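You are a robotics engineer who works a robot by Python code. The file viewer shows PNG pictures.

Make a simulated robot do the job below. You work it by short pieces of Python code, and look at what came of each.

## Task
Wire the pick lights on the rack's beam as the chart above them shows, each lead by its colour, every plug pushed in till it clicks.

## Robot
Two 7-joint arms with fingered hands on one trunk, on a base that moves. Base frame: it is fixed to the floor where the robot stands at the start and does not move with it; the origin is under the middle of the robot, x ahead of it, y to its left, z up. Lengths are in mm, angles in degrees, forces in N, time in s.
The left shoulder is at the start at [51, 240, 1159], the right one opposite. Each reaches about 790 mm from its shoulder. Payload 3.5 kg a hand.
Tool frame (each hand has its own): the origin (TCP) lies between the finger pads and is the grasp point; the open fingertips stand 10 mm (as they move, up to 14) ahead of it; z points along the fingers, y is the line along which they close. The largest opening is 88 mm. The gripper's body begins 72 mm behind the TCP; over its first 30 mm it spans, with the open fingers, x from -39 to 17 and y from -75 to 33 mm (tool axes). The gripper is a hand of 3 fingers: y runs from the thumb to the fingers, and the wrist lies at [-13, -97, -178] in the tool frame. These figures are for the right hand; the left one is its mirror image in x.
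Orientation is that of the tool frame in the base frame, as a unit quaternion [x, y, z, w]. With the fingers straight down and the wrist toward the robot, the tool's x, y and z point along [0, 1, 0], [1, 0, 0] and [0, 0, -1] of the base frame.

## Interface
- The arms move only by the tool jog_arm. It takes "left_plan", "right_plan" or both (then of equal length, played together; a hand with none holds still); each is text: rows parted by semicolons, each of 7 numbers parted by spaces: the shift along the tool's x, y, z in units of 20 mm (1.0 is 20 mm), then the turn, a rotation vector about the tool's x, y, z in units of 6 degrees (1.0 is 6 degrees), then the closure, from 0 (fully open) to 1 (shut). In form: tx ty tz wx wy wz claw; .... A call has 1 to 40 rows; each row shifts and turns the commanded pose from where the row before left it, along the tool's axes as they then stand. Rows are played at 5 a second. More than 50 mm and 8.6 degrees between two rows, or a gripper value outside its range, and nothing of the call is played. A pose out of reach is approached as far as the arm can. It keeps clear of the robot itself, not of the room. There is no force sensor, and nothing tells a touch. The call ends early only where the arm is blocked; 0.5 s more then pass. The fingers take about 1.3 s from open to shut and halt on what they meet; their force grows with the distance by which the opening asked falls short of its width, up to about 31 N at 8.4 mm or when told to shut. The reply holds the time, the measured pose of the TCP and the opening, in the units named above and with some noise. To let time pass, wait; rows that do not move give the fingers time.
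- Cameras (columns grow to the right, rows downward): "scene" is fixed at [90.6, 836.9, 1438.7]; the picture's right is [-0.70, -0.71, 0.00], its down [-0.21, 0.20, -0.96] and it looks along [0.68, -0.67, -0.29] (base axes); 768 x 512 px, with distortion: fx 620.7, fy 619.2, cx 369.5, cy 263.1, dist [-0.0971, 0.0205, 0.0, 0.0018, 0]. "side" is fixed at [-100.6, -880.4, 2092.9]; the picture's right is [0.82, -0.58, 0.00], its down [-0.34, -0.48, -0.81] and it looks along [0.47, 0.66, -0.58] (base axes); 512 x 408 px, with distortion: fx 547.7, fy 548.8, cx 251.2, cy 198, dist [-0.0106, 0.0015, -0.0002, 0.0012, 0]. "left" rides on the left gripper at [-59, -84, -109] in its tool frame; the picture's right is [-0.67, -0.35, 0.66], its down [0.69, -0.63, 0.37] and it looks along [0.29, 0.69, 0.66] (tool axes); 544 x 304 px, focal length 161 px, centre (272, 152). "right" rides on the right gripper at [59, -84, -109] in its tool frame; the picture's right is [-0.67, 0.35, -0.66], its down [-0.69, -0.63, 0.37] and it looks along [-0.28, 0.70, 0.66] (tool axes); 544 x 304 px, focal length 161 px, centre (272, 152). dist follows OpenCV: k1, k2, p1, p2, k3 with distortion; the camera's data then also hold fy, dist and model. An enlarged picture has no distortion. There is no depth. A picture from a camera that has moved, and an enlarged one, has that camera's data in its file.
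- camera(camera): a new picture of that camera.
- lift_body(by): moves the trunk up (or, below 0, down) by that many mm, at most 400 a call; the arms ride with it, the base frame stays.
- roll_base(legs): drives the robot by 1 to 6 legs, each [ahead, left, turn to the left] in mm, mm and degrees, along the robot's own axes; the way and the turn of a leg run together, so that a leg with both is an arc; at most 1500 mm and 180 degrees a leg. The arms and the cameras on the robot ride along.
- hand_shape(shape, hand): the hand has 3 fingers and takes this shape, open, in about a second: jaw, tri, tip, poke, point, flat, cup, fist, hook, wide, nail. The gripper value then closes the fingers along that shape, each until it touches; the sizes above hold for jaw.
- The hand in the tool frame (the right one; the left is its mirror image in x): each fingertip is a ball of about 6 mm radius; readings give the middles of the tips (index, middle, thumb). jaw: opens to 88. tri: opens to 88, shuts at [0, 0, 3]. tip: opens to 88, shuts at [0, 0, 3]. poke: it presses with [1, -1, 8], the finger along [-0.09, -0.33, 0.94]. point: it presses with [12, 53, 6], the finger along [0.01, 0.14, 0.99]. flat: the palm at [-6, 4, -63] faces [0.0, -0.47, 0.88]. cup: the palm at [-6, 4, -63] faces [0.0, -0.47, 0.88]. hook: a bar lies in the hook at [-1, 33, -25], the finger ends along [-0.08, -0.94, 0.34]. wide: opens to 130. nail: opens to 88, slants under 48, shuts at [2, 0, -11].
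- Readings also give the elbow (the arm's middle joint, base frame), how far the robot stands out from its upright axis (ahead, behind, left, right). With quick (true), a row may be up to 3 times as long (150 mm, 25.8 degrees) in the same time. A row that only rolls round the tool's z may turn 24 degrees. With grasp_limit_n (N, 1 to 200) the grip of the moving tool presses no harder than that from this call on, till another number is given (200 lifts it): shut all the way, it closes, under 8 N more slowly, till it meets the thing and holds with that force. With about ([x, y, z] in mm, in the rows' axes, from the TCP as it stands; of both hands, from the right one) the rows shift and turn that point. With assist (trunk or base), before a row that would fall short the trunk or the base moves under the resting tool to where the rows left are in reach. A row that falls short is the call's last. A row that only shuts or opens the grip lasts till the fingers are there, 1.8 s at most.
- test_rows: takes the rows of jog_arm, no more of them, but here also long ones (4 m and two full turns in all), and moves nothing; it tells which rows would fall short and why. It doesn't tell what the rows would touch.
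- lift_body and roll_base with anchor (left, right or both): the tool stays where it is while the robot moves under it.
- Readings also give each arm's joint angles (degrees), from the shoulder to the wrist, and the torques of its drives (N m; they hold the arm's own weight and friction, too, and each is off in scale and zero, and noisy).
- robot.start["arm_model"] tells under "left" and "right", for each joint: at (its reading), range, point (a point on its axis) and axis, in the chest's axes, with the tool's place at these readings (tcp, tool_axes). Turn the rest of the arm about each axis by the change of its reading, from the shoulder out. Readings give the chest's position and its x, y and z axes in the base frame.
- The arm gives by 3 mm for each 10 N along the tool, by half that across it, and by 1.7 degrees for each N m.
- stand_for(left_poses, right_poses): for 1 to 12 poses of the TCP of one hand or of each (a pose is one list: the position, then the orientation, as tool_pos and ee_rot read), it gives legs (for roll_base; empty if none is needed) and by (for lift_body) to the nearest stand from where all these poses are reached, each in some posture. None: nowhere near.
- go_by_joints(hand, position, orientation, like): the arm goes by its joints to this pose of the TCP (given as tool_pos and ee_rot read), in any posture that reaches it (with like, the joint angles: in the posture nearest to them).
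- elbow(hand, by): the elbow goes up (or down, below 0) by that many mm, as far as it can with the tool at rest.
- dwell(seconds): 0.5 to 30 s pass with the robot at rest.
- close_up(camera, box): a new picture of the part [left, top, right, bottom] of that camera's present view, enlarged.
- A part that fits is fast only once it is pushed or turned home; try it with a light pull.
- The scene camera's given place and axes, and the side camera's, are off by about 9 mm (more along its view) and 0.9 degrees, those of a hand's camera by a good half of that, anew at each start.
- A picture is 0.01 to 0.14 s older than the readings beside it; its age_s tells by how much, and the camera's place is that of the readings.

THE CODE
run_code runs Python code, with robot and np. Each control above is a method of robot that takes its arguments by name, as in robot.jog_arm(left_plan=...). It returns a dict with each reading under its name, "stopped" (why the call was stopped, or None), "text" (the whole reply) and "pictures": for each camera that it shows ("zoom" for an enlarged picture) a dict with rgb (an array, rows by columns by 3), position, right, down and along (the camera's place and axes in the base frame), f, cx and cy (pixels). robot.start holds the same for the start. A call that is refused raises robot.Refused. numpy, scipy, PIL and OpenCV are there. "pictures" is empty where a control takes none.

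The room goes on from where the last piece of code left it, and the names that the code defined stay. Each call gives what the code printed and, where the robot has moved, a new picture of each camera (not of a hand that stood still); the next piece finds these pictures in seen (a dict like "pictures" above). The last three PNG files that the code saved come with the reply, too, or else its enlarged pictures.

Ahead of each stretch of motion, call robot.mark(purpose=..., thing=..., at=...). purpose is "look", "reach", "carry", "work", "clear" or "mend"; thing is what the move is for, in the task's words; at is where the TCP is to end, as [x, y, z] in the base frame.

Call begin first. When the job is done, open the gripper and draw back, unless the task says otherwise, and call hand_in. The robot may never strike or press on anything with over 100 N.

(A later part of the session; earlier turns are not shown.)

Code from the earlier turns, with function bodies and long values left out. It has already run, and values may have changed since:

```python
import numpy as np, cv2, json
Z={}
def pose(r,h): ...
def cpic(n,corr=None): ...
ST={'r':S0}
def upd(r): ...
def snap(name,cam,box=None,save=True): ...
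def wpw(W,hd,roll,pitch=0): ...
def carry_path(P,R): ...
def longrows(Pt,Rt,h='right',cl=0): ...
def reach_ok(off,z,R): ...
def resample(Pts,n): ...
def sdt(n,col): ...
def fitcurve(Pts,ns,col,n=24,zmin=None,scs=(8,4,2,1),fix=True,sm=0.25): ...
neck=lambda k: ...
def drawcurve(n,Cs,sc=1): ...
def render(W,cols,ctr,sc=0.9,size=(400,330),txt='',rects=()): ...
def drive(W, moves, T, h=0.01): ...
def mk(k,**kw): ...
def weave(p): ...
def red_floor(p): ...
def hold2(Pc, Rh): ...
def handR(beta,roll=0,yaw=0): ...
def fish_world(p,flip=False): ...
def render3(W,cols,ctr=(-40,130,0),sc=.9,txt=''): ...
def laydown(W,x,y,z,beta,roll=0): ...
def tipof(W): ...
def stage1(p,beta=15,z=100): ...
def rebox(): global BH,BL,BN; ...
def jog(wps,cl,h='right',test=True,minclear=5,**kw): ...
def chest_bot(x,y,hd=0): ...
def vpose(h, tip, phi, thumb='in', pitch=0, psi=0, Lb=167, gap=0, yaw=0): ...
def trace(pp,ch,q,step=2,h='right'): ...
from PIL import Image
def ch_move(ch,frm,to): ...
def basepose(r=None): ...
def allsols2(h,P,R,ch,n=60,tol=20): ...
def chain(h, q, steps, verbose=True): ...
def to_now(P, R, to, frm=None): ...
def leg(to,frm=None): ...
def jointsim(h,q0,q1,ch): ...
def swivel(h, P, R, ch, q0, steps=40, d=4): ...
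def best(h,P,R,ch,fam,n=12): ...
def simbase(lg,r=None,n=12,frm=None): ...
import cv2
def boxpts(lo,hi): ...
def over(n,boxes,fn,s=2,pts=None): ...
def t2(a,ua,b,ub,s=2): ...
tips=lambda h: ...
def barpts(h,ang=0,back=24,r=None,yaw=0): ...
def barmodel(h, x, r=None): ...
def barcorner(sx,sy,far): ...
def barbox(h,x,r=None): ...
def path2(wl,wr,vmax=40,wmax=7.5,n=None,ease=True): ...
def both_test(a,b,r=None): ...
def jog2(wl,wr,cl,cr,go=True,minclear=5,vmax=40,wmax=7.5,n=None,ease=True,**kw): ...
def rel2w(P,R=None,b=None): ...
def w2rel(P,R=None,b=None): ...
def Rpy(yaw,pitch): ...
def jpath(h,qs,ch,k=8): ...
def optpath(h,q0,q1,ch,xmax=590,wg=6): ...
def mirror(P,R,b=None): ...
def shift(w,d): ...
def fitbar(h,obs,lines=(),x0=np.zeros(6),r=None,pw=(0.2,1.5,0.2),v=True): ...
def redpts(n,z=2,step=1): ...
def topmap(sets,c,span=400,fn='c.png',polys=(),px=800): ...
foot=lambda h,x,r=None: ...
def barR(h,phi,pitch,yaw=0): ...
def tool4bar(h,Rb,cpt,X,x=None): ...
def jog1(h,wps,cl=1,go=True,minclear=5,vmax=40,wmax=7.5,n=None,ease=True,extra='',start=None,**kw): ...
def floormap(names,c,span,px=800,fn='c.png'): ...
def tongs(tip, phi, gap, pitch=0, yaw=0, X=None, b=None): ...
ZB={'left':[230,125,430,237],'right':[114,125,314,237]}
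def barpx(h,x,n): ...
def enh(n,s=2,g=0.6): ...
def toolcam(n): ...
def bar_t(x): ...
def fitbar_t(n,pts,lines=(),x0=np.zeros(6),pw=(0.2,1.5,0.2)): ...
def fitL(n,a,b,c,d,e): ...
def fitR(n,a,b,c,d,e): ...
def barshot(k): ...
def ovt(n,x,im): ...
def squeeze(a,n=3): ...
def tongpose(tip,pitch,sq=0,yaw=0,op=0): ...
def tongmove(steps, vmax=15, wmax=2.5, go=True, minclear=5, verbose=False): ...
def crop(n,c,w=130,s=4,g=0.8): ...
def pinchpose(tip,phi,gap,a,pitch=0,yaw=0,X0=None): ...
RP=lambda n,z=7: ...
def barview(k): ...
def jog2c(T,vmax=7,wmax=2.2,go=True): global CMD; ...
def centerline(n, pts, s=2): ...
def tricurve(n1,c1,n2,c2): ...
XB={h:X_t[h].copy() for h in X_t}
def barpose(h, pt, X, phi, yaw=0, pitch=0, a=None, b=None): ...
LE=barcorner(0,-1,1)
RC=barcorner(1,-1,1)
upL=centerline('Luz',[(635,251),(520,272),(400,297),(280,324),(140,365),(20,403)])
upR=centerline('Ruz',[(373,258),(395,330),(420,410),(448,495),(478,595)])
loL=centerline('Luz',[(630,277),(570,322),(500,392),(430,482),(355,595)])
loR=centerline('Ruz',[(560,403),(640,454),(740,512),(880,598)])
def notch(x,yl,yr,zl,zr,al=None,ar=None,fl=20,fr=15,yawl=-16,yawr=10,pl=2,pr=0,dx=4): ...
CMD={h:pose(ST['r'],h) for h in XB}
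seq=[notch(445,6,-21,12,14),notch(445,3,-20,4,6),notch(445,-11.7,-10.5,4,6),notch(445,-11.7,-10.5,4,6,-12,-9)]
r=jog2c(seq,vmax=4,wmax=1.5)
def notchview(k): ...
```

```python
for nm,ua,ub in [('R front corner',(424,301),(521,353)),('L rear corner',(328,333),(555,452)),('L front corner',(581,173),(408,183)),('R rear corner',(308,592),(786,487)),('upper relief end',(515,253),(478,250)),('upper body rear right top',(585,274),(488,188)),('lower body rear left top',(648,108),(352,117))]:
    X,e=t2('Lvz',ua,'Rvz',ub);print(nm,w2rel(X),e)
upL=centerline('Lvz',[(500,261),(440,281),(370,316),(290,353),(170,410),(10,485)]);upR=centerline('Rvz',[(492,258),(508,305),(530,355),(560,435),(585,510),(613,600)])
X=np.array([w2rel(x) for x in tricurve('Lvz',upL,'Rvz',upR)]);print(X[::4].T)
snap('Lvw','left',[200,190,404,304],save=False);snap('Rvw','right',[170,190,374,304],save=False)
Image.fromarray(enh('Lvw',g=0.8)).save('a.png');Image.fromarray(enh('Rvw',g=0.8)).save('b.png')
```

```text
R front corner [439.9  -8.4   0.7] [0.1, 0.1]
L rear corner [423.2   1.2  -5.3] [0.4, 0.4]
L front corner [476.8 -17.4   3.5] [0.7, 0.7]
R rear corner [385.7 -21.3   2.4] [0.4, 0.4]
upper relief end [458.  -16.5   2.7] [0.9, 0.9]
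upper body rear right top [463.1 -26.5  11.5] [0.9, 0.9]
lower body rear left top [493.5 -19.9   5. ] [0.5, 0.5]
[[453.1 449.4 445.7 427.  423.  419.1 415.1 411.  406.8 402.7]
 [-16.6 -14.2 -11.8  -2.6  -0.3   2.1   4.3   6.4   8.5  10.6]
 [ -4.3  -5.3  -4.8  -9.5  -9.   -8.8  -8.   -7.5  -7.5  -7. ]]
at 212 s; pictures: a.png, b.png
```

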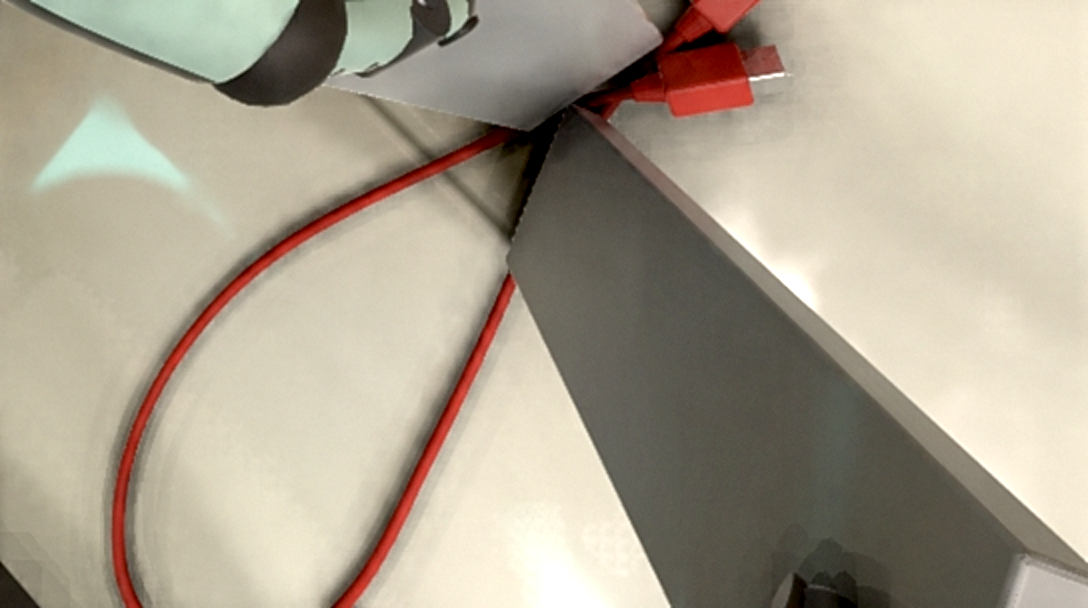

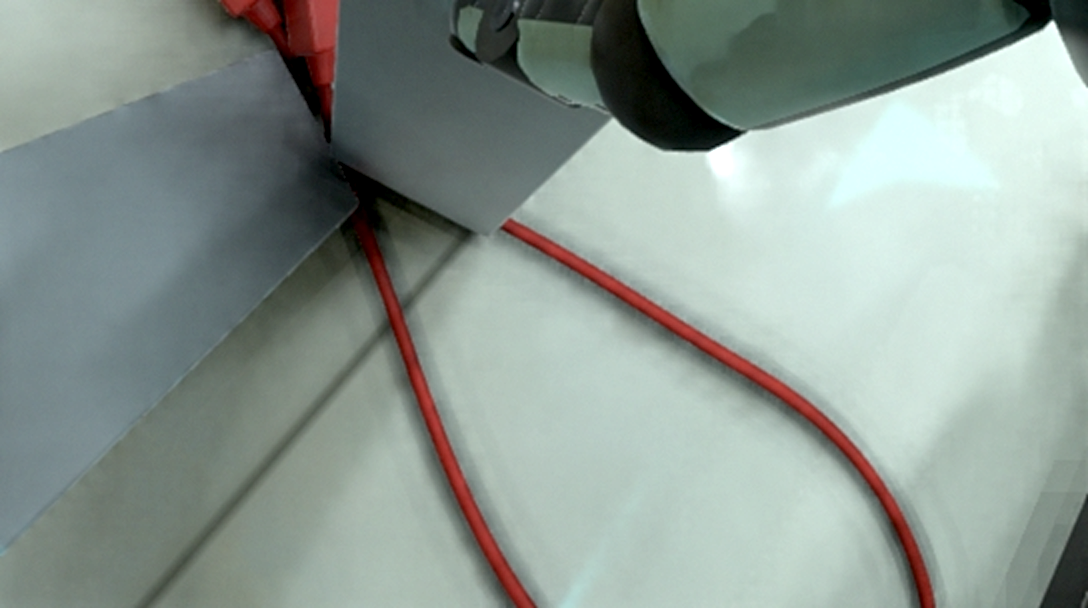

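```python
seq=[notch(445,8,-26,4,7)]
r=jog2c(seq,vmax=6,wmax=2)
notchview('w')
```

```text
5 rows; room (60, 15, 'low', 'L', 0) hand-hand 44 margin 7 qL [ 44.   2. -33.  36. 154.  43. -57.] qR [ 38.   3. -48.  42. 132.  58. -24.]
t 213.4 stopped None | left [589.8 351.9 162.5] open 9.8 q [42.5, 2.2, -32.4, 38.4, 153.8, 44.2, -57.6] elbow [362.4, 465.6, 571.5] clear (64, 15, 'low')
t 213.4 stopped None | right [566.9 197.2 169.2] open 10.4 q [37.0, 3.2, -47.9, 44.1, 130.9, 58.4, -23.8] elbow [365.6, 44.4, 560.6] clear (115, 15, 'low')
   err left [-0.6  0.   0.6] [ 0.1 -0.2 -0. ] [[-4.0, 8.9, 2.6], [9.7, 9.5, 3.2], [-0.3, -12.5, 2.0]] [5.2, -0.47, 0.8, 2.64, -0.11, -0.1, 0.09]
   err right [-0.4  1.3  0.4] [0.3 0.4 0.1] [[3.7, 10.0, 2.9], [-10.2, 10.9, 3.5], [-0.3, -10.9, 2.3]] [6.27, -2.0, -0.1, 2.46, -0.41, 0.01, 0.02]
at 213 s; pictures: scene, right, left, side, a.png, b.png
```

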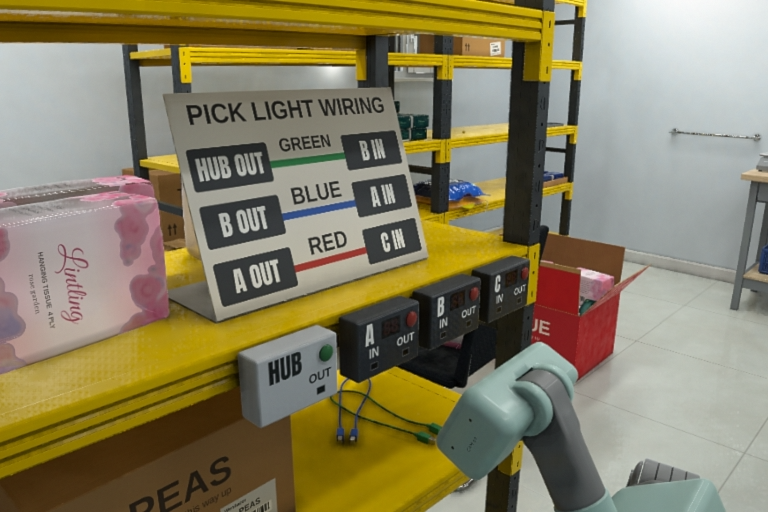

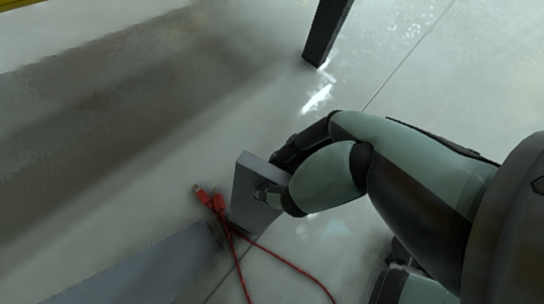

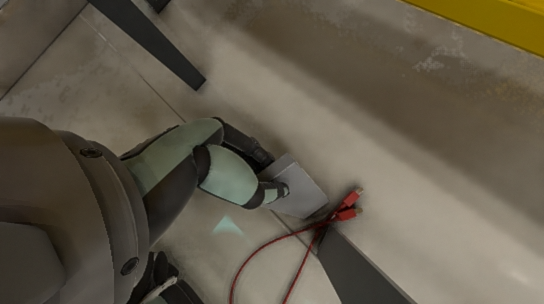

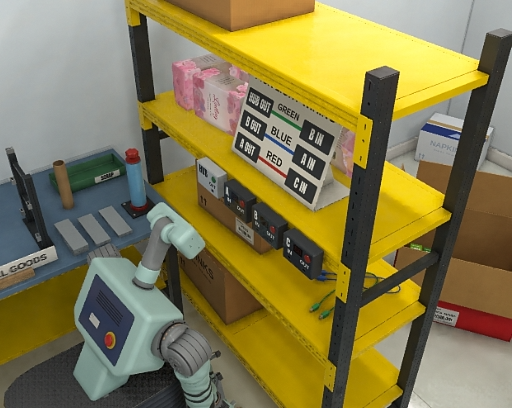

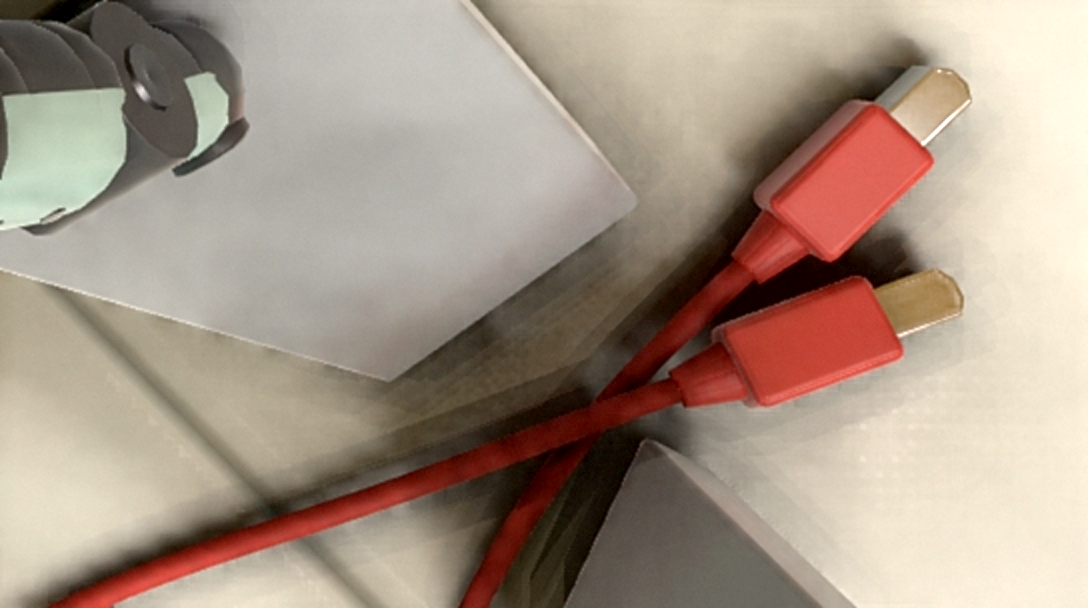

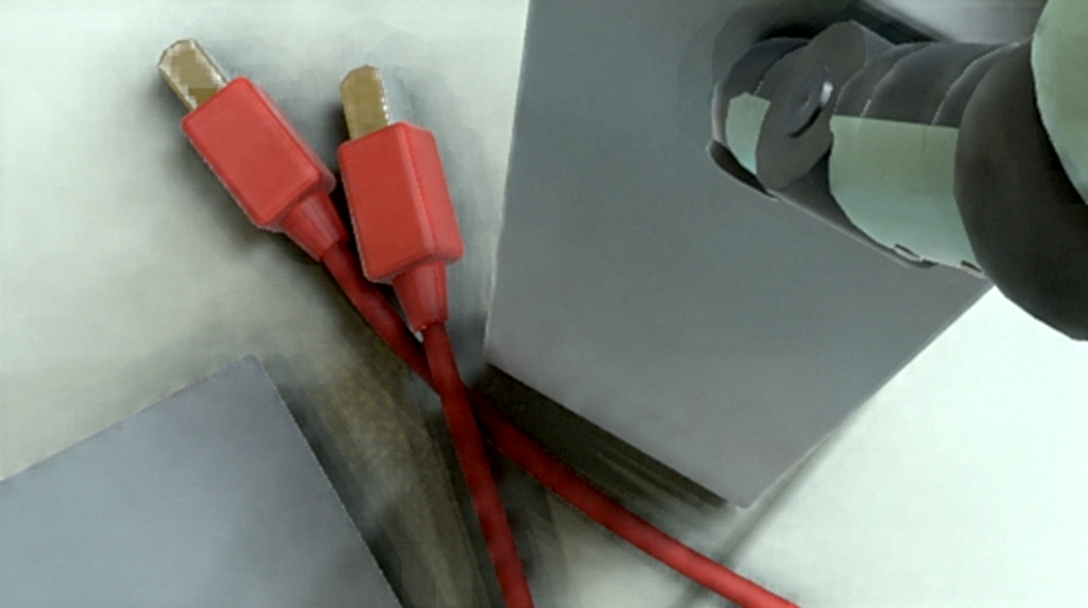

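```python
for nm,ua,ub in [('R front corner',(648,436),(483,361)),('L front corner',(638,203),(250,353)),('crossing',(597,418),(450,396)),('upper relief end',(677,390),(432,326)),('lower relief end',(742,270),(332,251)),('lower body rear left top',(772,208),(260,227)),('lower body rear right top',(828,260),(320,180)),('upper body rear right top',(760,404),(435,254)),('upper body rear left top',(722,332),(368,280)),('upper body front right top',(903,352),(402,123))]:
    X,e=t2('Lwz',ua,'Rwz',ub);print(nm,w2rel(X),e)
upL=centerline('Lwz',[(660,396),(590,420),(480,460),(350,505),(220,548),(80,598)]);upR=centerline('Rwz',[(436,340),(452,395),(475,460),(497,530),(515,598)])
X=np.array([w2rel(x) for x in tricurve('Lwz',upL,'Rwz',upR)]);print(X[::6].T)
loL=centerline('Lwz',[(555,470),(520,525),(480,598)]);loR=centerline('Rwz',[(500,435),(580,495),(680,555),(760,598)])
X=np.array([w2rel(x) for x in tricurve('Lwz',loL,'Rwz',loR)]);print(X[::4].T)
snap('Lw','left',ZB['left'],save=False);snap('Rw','right',[114,135,314,247],save=False)
Image.fromarray(ovt('Lw',XB['left'],enh('Lw',g=0.8))).save('a.png');Image.fromarray(ovt('Rw',XB['right'],enh('Rw',g=0.7))).save('b.png')
for h in XB:print(h,np.array([w2rel(X) for X in foot(h,XB[h])]))
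```

```text
R front corner [446.9 -27.5   0.8] [0.1, 0.1]
L front corner [479.5  -3.6   5.5] [0.9, 0.9]
crossing [445.8 -19.2   5.6] [1.8, 1.8]
upper relief end [457.4 -26.3   5.2] [0.8, 0.8]
lower relief end [481.2 -24.4   2.2] [1.1, 1.1]
lower body rear left top [492.6 -20.4  10.8] [0.9, 0.9]
lower body rear right top [491.1 -32.7   8.1] [0.7, 0.7]
upper body rear right top [464.6 -36.1  12.3] [0.8, 0.8]
upper body rear left top [470.7 -25.4  11.6] [1.2, 1.2]
upper body front right top [486.  -49.4  10.4] [0.8, 0.8]
[[454.  448.7 443.3 437.8 432.1 426.5 420.8]
 [-24.2 -21.1 -18.  -14.8 -12.   -8.8  -5.7]
 [  6.    5.3   4.5   4.3   3.    1.5   1.3]]
[[431.4 427.2 422.4 417.9 413.6 409.4 404.8]
 [-20.2 -20.1 -20.1 -20.4 -20.9 -21.6 -22.2]
 [ -3.   -2.3  -4.8  -5.8  -5.8  -5.8  -7.3]]
left [[475.1   0.    5.8]
 [478.3  10.8   1.7]
 [425.8  25.8  -0.4]
 [422.6  15.    3.8]]
right [[391.8 -33.    7.5]
 [393.9 -44.4   4.4]
 [447.6 -35.    4.7]
 [445.6 -23.6   7.9]]
at 213 s; pictures: a.png, b.png
```

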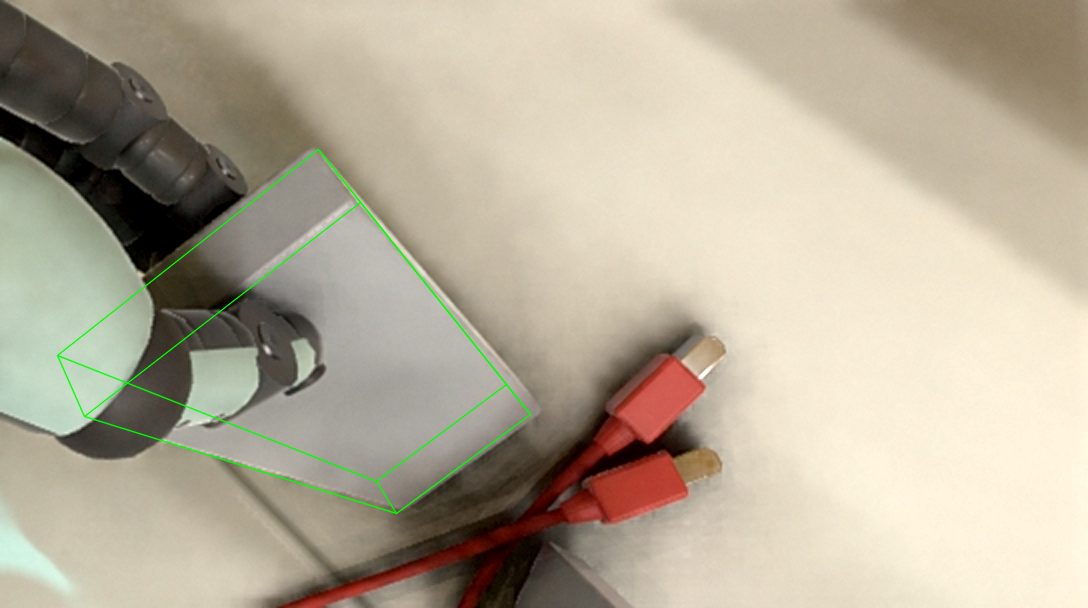

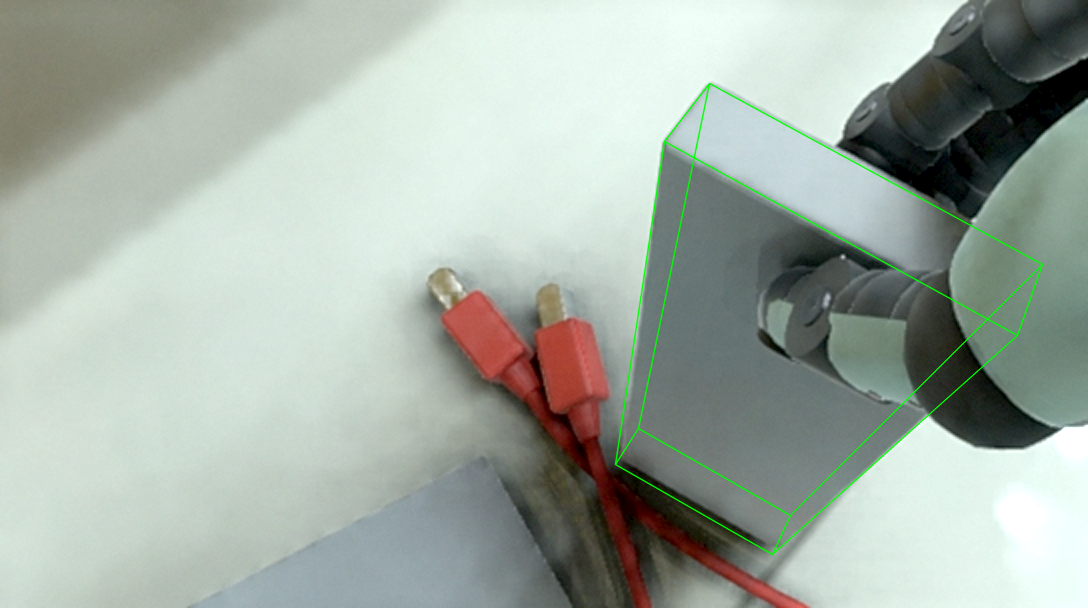

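```python
XB['left'][3]=-8.5
def notch(yl,yr,zl,zr,al=None,ar=None,fl=14,fr=13,yawl=-5,yawr=16,xl=456,xr=446,pl=1,pr=-1):
    return {'left':barpose('left',LE,(xl,yl,zl),fl,yawl,pl,al),'right':barpose('right',RC,(xr,yr,zr),fr,yawr,pr,ar)}
seq=[notch(-2,-26,2.5,5.5),notch(-12,-22.5,0.5,4.5)]
jog2c(seq+[notch(-12,-22.5,-5,-2),notch(-12,-22.5,-5,-2,-17,-14),notch(-17,-18,10,13,-24,-22,11,11)],go=False)
robot.mark(purpose='mend',thing='red lead on the floor',at=seq[-1]['right'][0].round().tolist())
r=jog2c(seq,vmax=4,wmax=2)
if r is not None: notchview('x')
```

```text
ik fails 8 False True
ik fails 9 False True
ik fails 10 False True
ik fails 11 False True
ik fails 12 False True
ik fails 14 False True
17 rows; room (58, 15, 'low', 'L', 13) hand-hand 0 margin 2 qL [  64.    7. -101.   37. -162.   42.   -9.] qR [ 36.  10. -47.  52. 150.  43. -36.]
left hand would fall short: row 9 (row 9: the arm is stretched; short by 7.0 mm and 0.0 degrees; another posture of the arm reaches the last pose; with assist the robot looks for a place from which the rows are in reach)
left fingertips at the last pose, as now bent (base frame): [[596.0, 309.0, 170.0], [583.0, 310.0, 166.0], [590.0, 293.0, 181.0]]
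right fingertips at the last pose, as now bent (base frame): [[580.0, 209.0, 172.0], [568.0, 205.0, 166.0], [568.0, 223.0, 183.0]]
ik fails 9 False True
ik fails 10 False True
ik fails 11 False True
11 rows; room (59, 15, 'low', 'L', 8) hand-hand -5 margin 5 qL [ 58. -12. -39.   7. 145.  45. -28.] qR [ 40.   2. -49.  40. 132.  56. -28.]
at 213 s; pictures: scene, side
```

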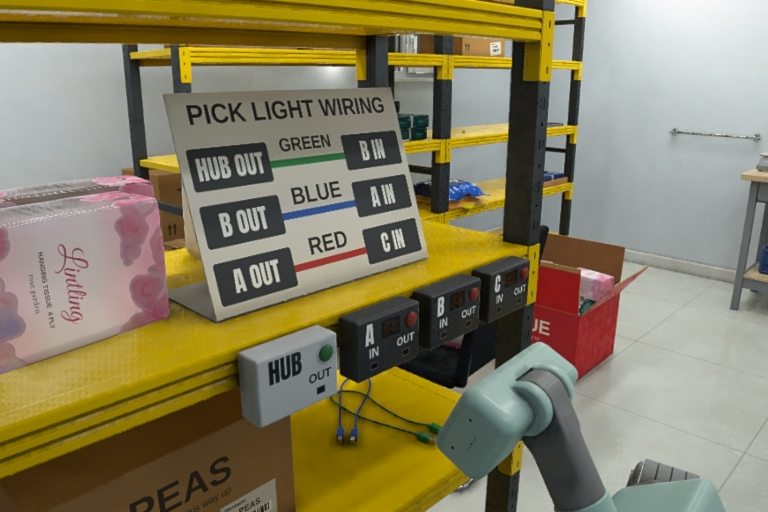

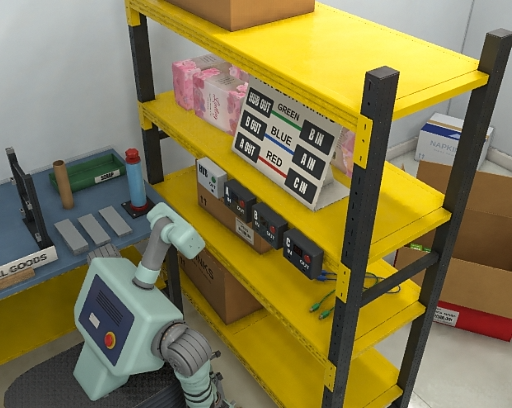

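```python
CROSS=rel2w((446,-19.5,0));HD0=basepose()[2]
seq=[{h:(CMD[h][0]+[0,0,26],CMD[h][1]) for h in CMD}]
r=jog2c(seq,vmax=12)
b_old=basepose();rel_cmd={h:w2rel(*CMD[h]) for h in CMD}
r=robot.roll_base(legs=[[22,-45,0]]);upd(r);print(basepose(),r['stands out'])
CMD={h:rel2w(*rel_cmd[h]) for h in CMD}
c=w2rel(CROSS);print(c)
def notch(yl,yr,zl,zr,al=None,ar=None,fl=15,fr=14,yawl=-5,yawr=16,xl=10,xr=0,pl=1,pr=-1):
    return {'left':barpose('left',LE,(c[0]+xl,c[1]+yl,zl),fl,yawl,pl,al),'right':barpose('right',RC,(c[0]+xr,c[1]+yr,zr),fr,yawr,pr,ar)}
seq=[notch(18,-9,24,28),notch(18,-7,12,16)]
jog2c(seq+[notch(7.5,-3,0.5,4.5),notch(7.5,-3,-5,-2),notch(7.5,-3,-5,-2,-17,-14),notch(2.5,1.5,10,13,-24,-22,11,11)],go=False)
r=jog2c(seq,vmax=10,wmax=2.5)
if r is not None: notchview('x')
```

```text
4 rows; room (63, 15, 'low', 'L', 0) hand-hand 59 margin 10 qL [ 38.   5. -34.  51. 154.  54. -63.] qR [ 34.   7. -48.  56. 132.  66. -32.]
t 214.7 stopped None | left [591.  352.3 189.8] open 9.8 q [37.9, 5.8, -33.9, 53.0, 153.8, 54.6, -63.8] elbow [338.3, 487.2, 565.4] clear (67, 1, 'bench')
t 214.7 stopped None | right [566.5 196.2 195.5] open 10.4 q [33.9, 8.0, -49.7, 57.7, 132.7, 66.8, -31.9] elbow [355.9, 15.2, 562.7] clear (122, 15, 'low')
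   err left [0.6 0.3 1.9] [ 0.1 -0.1 -0.2] [[-4.0, 8.9, 2.6], [9.7, 9.5, 3.2], [-0.3, -12.5, 2.0]] [4.6, -0.03, 1.08, 3.06, -0.11, -0.18, 0.12]
   err right [-0.9  0.4  0.7] [ 0.3  0.2 -0.3] [[3.7, 10.0, 2.9], [-10.2, 10.9, 3.5], [-0.3, -10.9, 2.3]] [5.88, -1.86, 0.27, 2.4, -0.43, -0.06, 0.05]
[160.8 195.9   5.1] [488.0, 251.0, 307.0, 320.0]
[425.7  25.    0. ]
20 rows; room (48, 15, 'low', 'L', 0) hand-hand 0 margin 9 qL [ 35.   4. -31.  50. 155.  49. -56.] qR [ 36.   4. -49.  47. 143.  45. -30.]
8 rows; room (48, 15, 'low', 'L', 0) hand-hand 12 margin 10 qL [ 36.   2. -33.  48. 142.  60. -50.] qR [ 39.  -1. -52.  41. 131.  61. -27.]
t 218.1 stopped None | left [589.8 328.9 176.2] open 8.6 q [35.6, 2.7, -32.8, 50.3, 141.0, 61.2, -51.0] elbow [350.7, 432.9, 564.2] clear (62, 15, 'low')
t 218.1 stopped None | right [576.7 196.5 180.6] open 9.4 q [37.5, 0.3, -51.7, 44.9, 129.7, 62.2, -29.4] elbow [387.7, 18.3, 567.0] clear (109, 19, 'low')
   err left [ 1.4 -0.4  1.1] [ 0.1 -0.2 -0.1] [[-4.9, 9.9, 2.8], [10.7, 8.7, 2.7], [-1.2, -11.7, 1.9]] [4.36, -0.86, 0.69, 2.67, -0.16, -0.08, 0.11]
   err right [ 0.6 -1.5  1.5] [ 0.4  0.2 -0.7] [[5.4, 9.6, 3.1], [-10.2, 10.9, 3.5], [-0.5, -10.1, 2.6]] [5.5, -2.83, -0.07, 2.65, -0.33, 0.04, -0.01]
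at 218 s; pictures: scene, right, left, side, a.png, b.png
```

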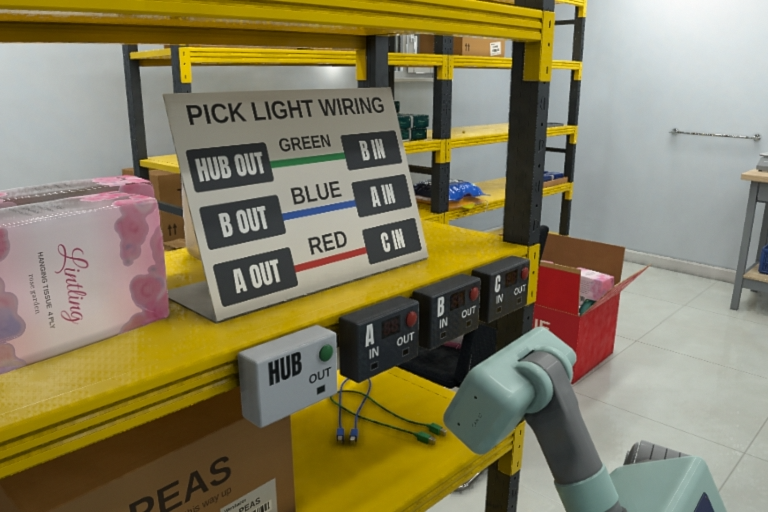

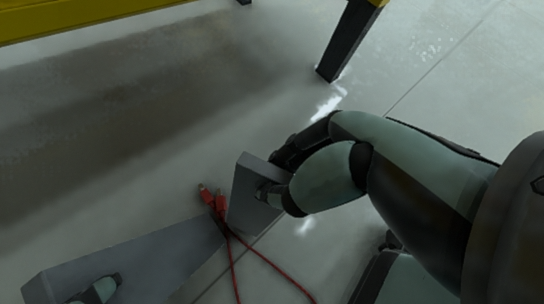

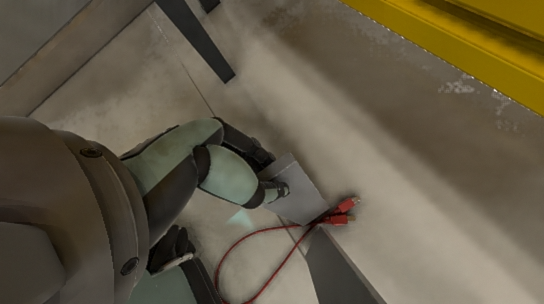

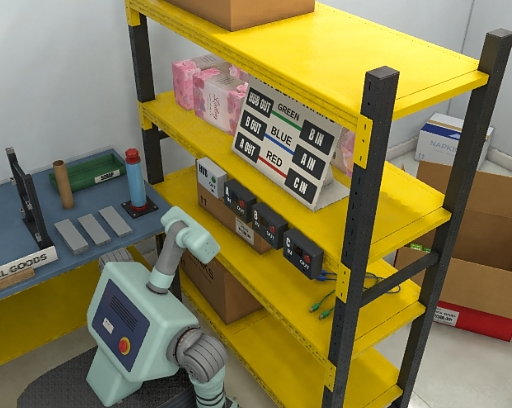

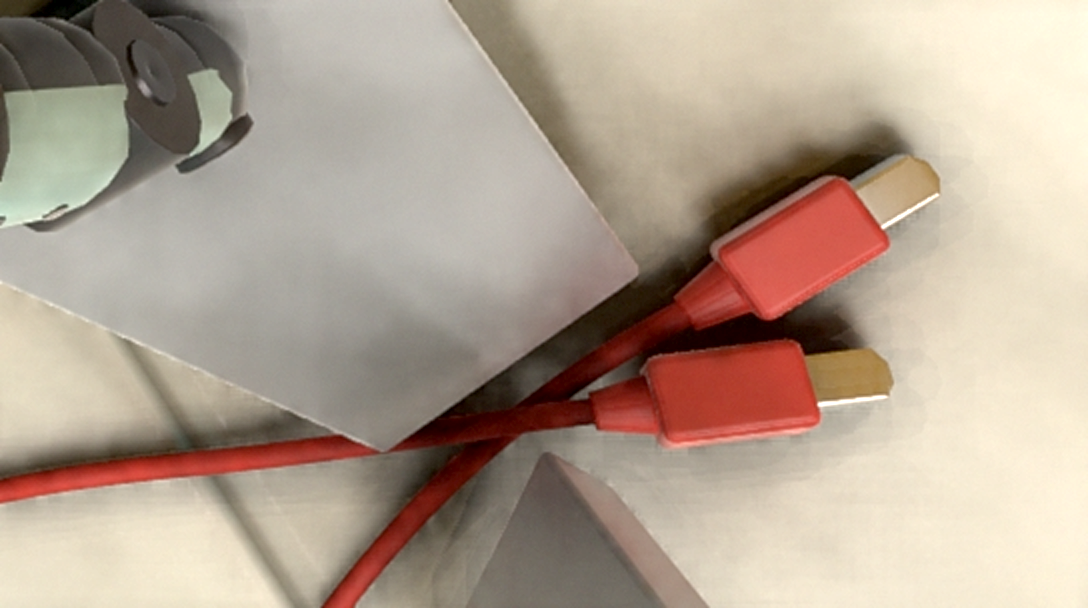

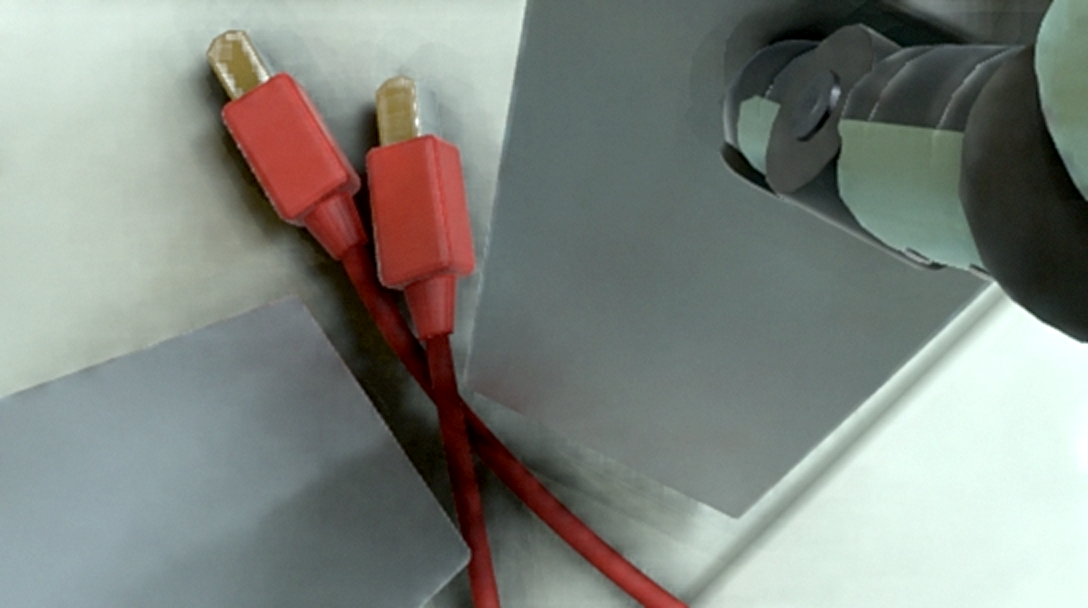

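```python
print(w2rel(cpic('Lxz')['position']),w2rel(cpic('Rxz')['position']))
for nm,ua,ub in [('R front corner',(547,451),(465,389)),('L front corner',(640,272),(297,295)),('L rear corner',(384,452),(472,556)),('crossing',(520,417),(448,398)),('upper relief end',(593,410),(435,336)),('lower relief end',(685,312),(353,252)),('lower body rear left top',(720,262),(288,220)),('lower body rear right top',(762,317),(350,174)),('upper body rear right top',(668,440),(448,268)),('upper body rear left top',(651,366),(383,283))]:
    X,e=t2('Lxz',ua,'Rxz',ub);print(nm,w2rel(X)-c,e)
```

```text
[460.4  57.1 325.1] [407.9  -2.4 315.5]
R front corner [ 1.4 -4.6 10.7] [0.5, 0.5]
L front corner [35.3  6.5 11.1] [0.1, 0.1]
L rear corner [-20.9  12.3  11.6] [0.1, 0.1]
crossing [1.8 0.3 1.7] [1.1, 1.1]
upper relief end [12.4 -5.8  4.5] [0.2, 0.2]
lower relief end [36.4 -4.4 -1.9] [0.1, 0.1]
lower body rear left top [46.9 -0.6 12.2] [0.2, 0.2]
lower body rear right top [ 46.6 -12.9   4.6] [1.0, 1.0]
upper body rear right top [ 19.3 -15.8  12.7] [0.1, 0.1]
upper body rear left top [25.7 -5.7 12.3] [0.2, 0.2]
at 218 s; pictures: none, as the robot has not moved
```

```python
seq=[notch(26,-7,10,13),notch(26,-7,1,4.5),notch(12.5,-5.8,0.5,4)]
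r=jog2c(seq,vmax=4,wmax=2.5)
snap('Ly0','left',ZB['left'],save=False);snap('Ry0','right',ZB['right'],save=False)
r=jog2c([notch(12.5,-5.8,-3.5,-1)],vmax=3)
snap('Ly1','left',ZB['left'],save=False);snap('Ry1','right',ZB['right'],save=False)
notchview('y')
def shiftof(n0,n1,box):
    a=cv2.cvtColor(Z[n0]['rgb'],cv2.COLOR_RGB2GRAY).astype(np.float32);b=cv2.cvtColor(Z[n1]['rgb'],cv2.COLOR_RGB2GRAY).astype(np.float32);x0,y0,x1,y1=box
    t=a[y0:y1,x0:x1];s=b[y0-12:y1+12,x0-12:x1+12];R_=cv2.matchTemplate(cv2.resize(s,None,fx=4,fy=4,interpolation=cv2.INTER_CUBIC),cv2.resize(t,None,fx=4,fy=4,interpolation=cv2.INTER_CUBIC),cv2.TM_CCOEFF_NORMED)
    _,m,_,l=cv2.minMaxLoc(R_);return np.array(l)/4-12,round(m,2)
print(shiftof('Ly0','Ly1',(140,62,190,115)),shiftof('Ry0','Ry1',(325,60,375,112)))
```

```text
10 rows; room (58, 15, 'low', 'L', 9) hand-hand 7 margin 19 qL [ 39.   0. -32.  40. 141.  55. -46.] qR [ 42.  -4. -51.  31. 130.  56. -22.]
t 220.4 stopped None | left [591.3 323.3 165.5] open 8.6 q [38.4, 0.5, -32.0, 42.8, 140.4, 57.0, -47.3] elbow [364.4, 417.5, 567.5] clear (57, 15, 'low')
t 220.4 stopped None | right [576.4 199.5 169.4] open 9.4 q [42.1, -1.4, -58.8, 35.7, 134.4, 59.1, -21.2] elbow [404.0, 33.5, 571.2] clear (109, 15, 'low')
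   err left [ 2.5 -0.7  1.9] [ 0.1 -0.2 -0.1] [[-4.9, 9.9, 2.8], [10.7, 8.7, 2.7], [-0.3, -11.2, 1.2]] [4.35, -0.96, 0.6, 2.71, -0.15, -0.01, 0.09]
   err right [0.7 0.2 2.3] [ 0.3  0.3 -0.7] [[5.4, 9.6, 3.1], [-8.7, 11.4, 3.2], [0.3, -10.2, 1.5]] [5.74, -2.52, 0.59, 2.76, -0.33, 0.05, 0.0]
4 rows; room (58, 15, 'low', 'L', 0) hand-hand 7 margin 17 qL [ 40.  -1. -32.  37. 140.  53. -44.] qR [ 45.  -6. -58.  25. 135.  54. -16.]
t 221.6 stopped None | left [590.7 323.2 162.1] open 8.7 q [39.0, 0.1, -31.8, 40.8, 140.4, 55.5, -46.2] elbow [368.5, 418.6, 570.8] clear (58, 15, 'low')
t 221.6 stopped None | right [575.7 199.6 163.7] open 9.6 q [44.5, -2.5, -63.0, 31.3, 137.7, 57.3, -17.3] elbow [412.4, 43.1, 573.0] clear (107, 15, 'low')
   err left [ 2.  -1.5  2.5] [ 0.1 -0.2 -0. ] [[-4.9, 9.9, 2.8], [10.7, 8.7, 2.7], [-0.5, -12.4, 2.5]] [2.81, -0.86, 0.56, 2.13, 0.21, 0.06, 0.0]
   err right [-0.1 -0.4  1.6] [ 0.3  0.3 -0.6] [[5.4, 9.6, 3.1], [-8.7, 11.4, 3.2], [0.7, -10.8, 1.3]] [4.73, -2.68, -0.11, 1.99, 0.29, -0.38, -0.13]
(array([-0.2, -0.8]), 0.98) (array([ 0.2, -5.8]), 0.98)
at 222 s; pictures: scene, right, left, side, a.png, b.png
```

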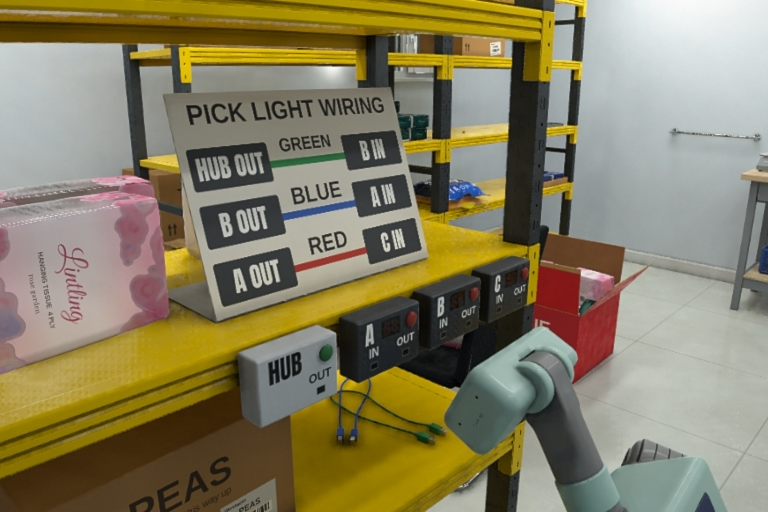

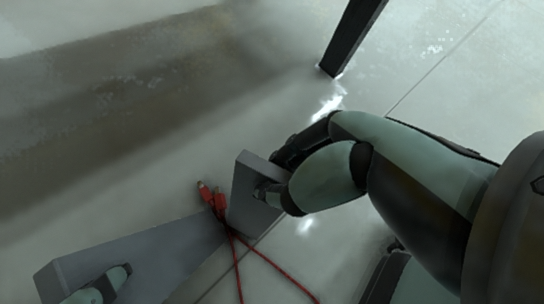

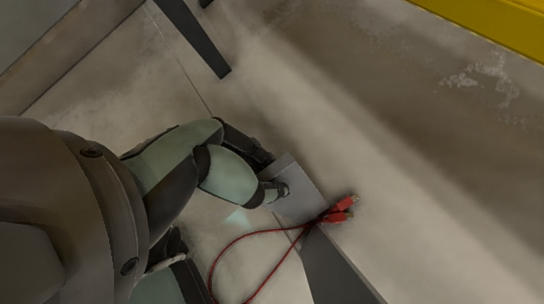

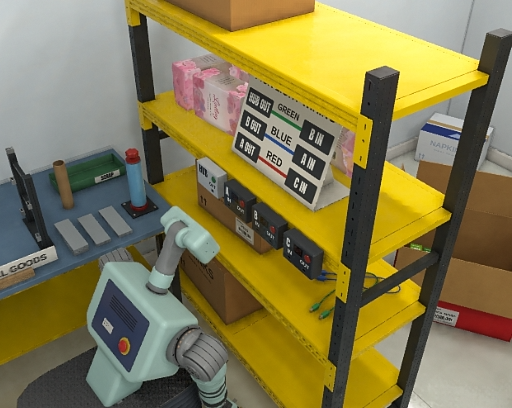

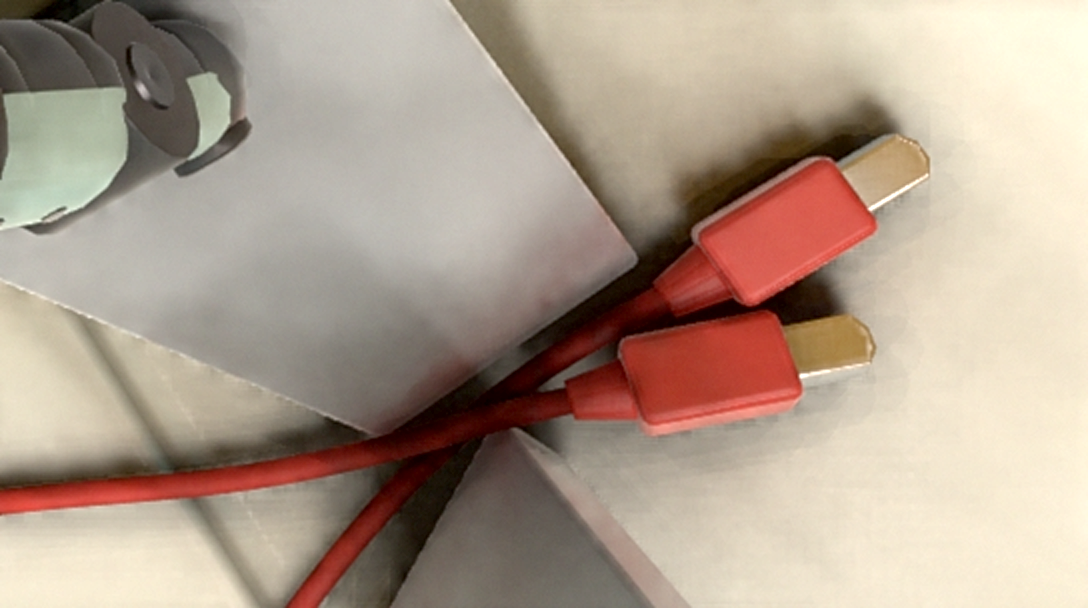

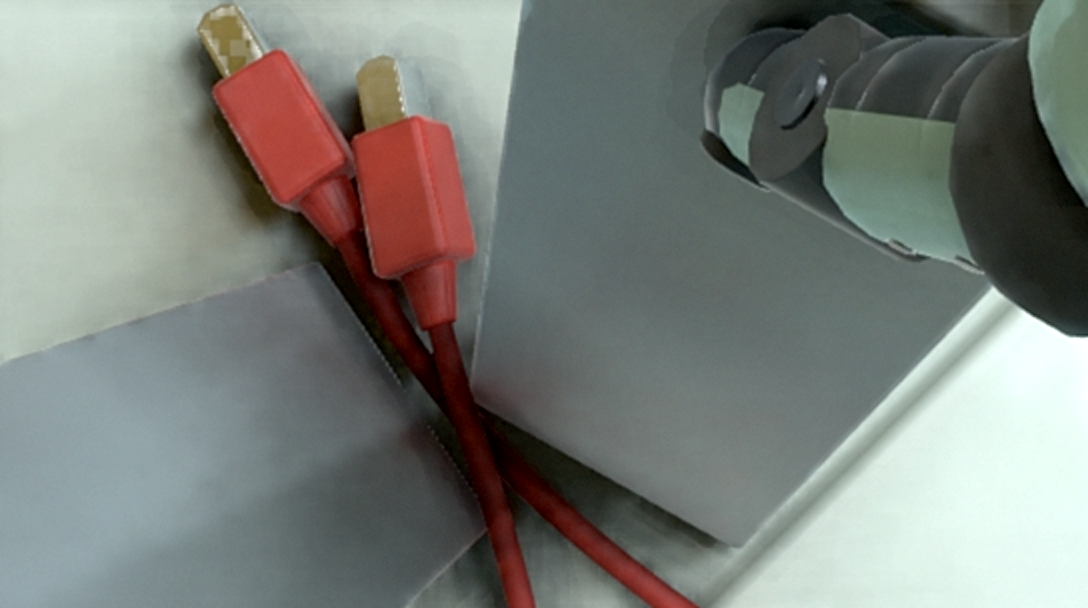

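```python
seq=[notch(12.5,-5.8,-3.5,-1,-20,-17),notch(12.5,-5.8,0.5,3,-22,-19),notch(11,-4,3,5.5,-25,-22)]
r=jog2c(seq,vmax=1.2,wmax=2)
notchview('z')
```

```text
ik fails 12 False True
13 rows; room (58, 15, 'low', 'L', 0) hand-hand 7 margin 2 qL [ 33.  -1. -11.  47. 162.  39. -76.] qR [ 40.   8. -59.  45. 152.  40. -21.]
t 225.2 stopped None | left [592.1 322.5 167.5] open 8.6 q [32.6, 1.6, -16.8, 48.8, 163.6, 40.4, -71.0] elbow [339.0, 434.2, 566.5] clear (59, 15, 'low')
t 225.2 stopped None | right [577.5 199.7 168.3] open 9.3 q [42.2, 9.9, -65.1, 47.0, 153.7, 41.8, -17.5] elbow [419.8, -20.3, 569.1] clear (95, 15, 'low')
   err left [ 2.9 -1.9  2.7] [ 0.2 -0.5 -0.1] [[-4.9, 9.9, 2.8], [8.7, 9.8, 3.9], [0.1, -12.9, 1.9]] [3.78, -0.46, 0.48, 2.62, 0.1, -0.09, 0.09]
   err right [1.3 0.1 0.6] [ 0.5 -0.1 -0.5] [[5.3, 9.1, 2.7], [-8.7, 11.4, 3.2], [0.7, -10.8, 1.3]] [6.94, -1.02, 0.72, 2.16, -0.31, -0.21, 0.04]
at 225 s; pictures: scene, right, left, side, a.png, b.png
```

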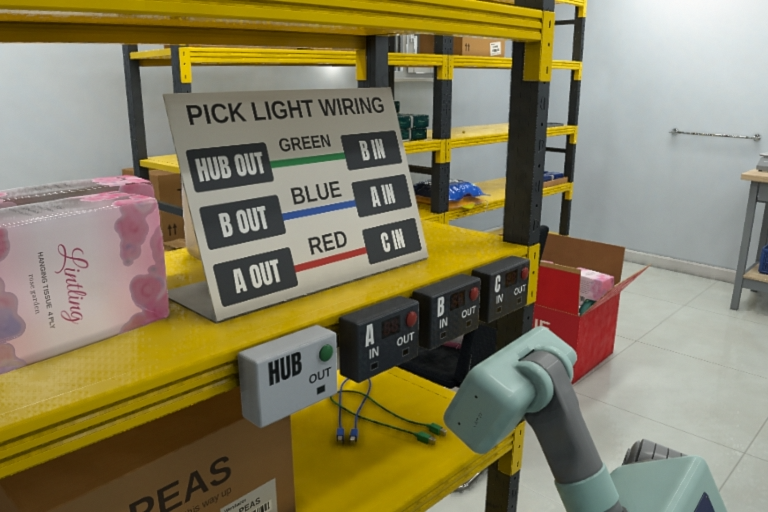

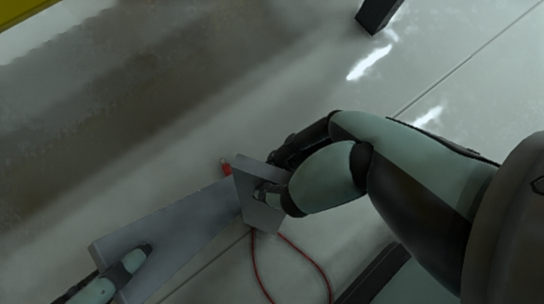

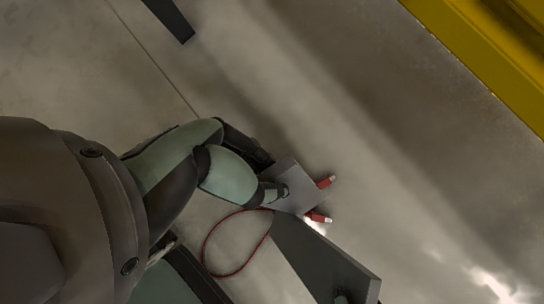

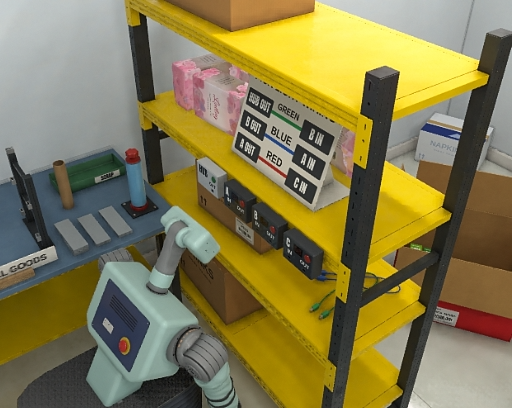

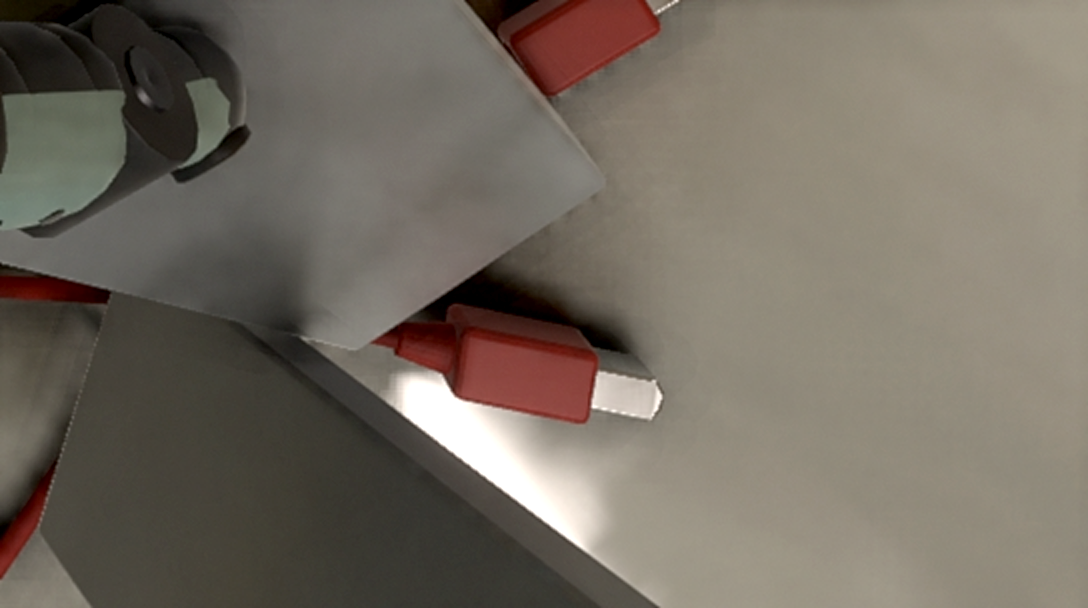

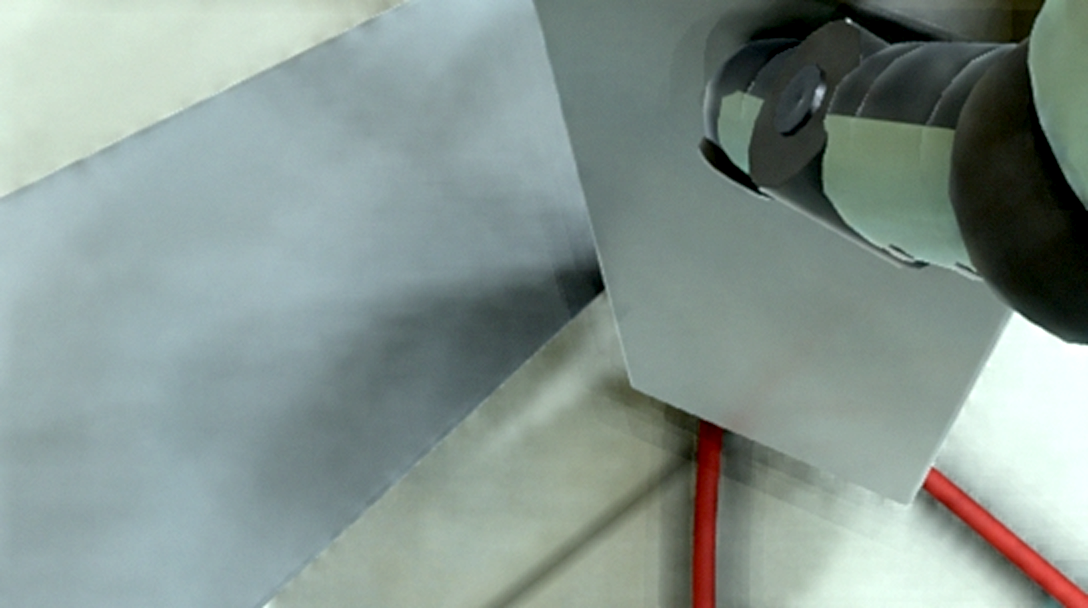

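```python
seq=[notch(14,-8,14,18,-16,-13,xr=-3),notch(34,-30,24,30,-10,-9,fl=16,fr=16,yawl=-3,yawr=8,xr=-3),notch(52,-48,30,36,-9,-8,fl=18,fr=18,yawl=0,yawr=0,xl=0,xr=15)]
robot.mark(purpose='mend',thing='red lead on the floor',at=seq[-1]['right'][0].round().tolist())
r=jog2c(seq,vmax=12,wmax=4)
ZB2={'left':[200,135,430,264],'right':[130,135,360,264]}
def barview(k):
    for h,t in (('left','L'),('right','R')):snap(t+k,h,ZB2[h],save=False)
    Image.fromarray(ovt('L'+k,XB['left'],enh('L'+k,g=0.8))).save('a.png');Image.fromarray(ovt('R'+k,XB['right'],enh('R'+k,g=0.7))).save('b.png')
barview('A')
snap('LAw','left',[180,140,472,304],save=False);snap('RAw','right',[100,140,392,304],save=False)
topmap([(RP('LAw',5),(255,0,0)),(RP('RAw',5),(0,160,0))],(370,30),span=400,px=600,polys=[(np.array([w2rel(X) for X in foot(h,XB[h])]),(0,0,0)) for h in XB])
```

```text
ik fails 0 False True
9 rows; room (60, 15, 'low', 'L', 0) hand-hand 51 margin 2 qL [ 24.  -2. -12.  63. 138.  57. -67.] qR [ 40.  13. -63.  58. 146.  71. -16.]
t 227.4 stopped None | left [572.5 371.4 192.2] open 8.5 q [24.4, 2.0, -17.5, 65.2, 140.9, 60.4, -64.4] elbow [292.9, 442.1, 559.1] clear (82, 15, 'low')
t 227.4 stopped None | right [582.5 151.8 195.6] open 9.2 q [39.5, 13.6, -63.9, 60.6, 145.4, 71.4, -16.7] elbow [411.1, -45.9, 566.8] clear (99, 15, 'low')
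   err left [2.5 0.9 2. ] [-0.  -0.1 -0.2] [[-4.8, 8.9, 3.6], [9.0, 7.6, 3.9], [-0.3, -11.4, 2.5]] [2.9, -0.37, 0.43, 2.81, -0.18, -0.17, 0.14]
   err right [1.7 0.5 0.3] [ 0.6 -0.  -0.6] [[4.7, 10.3, 3.3], [-8.7, 11.4, 3.2], [0.7, -10.8, 1.3]] [5.56, -0.74, 0.53, 2.49, -0.46, -0.07, 0.04]
at 227 s; pictures: scene, right, left, side, a.png, b.png, c.png
```

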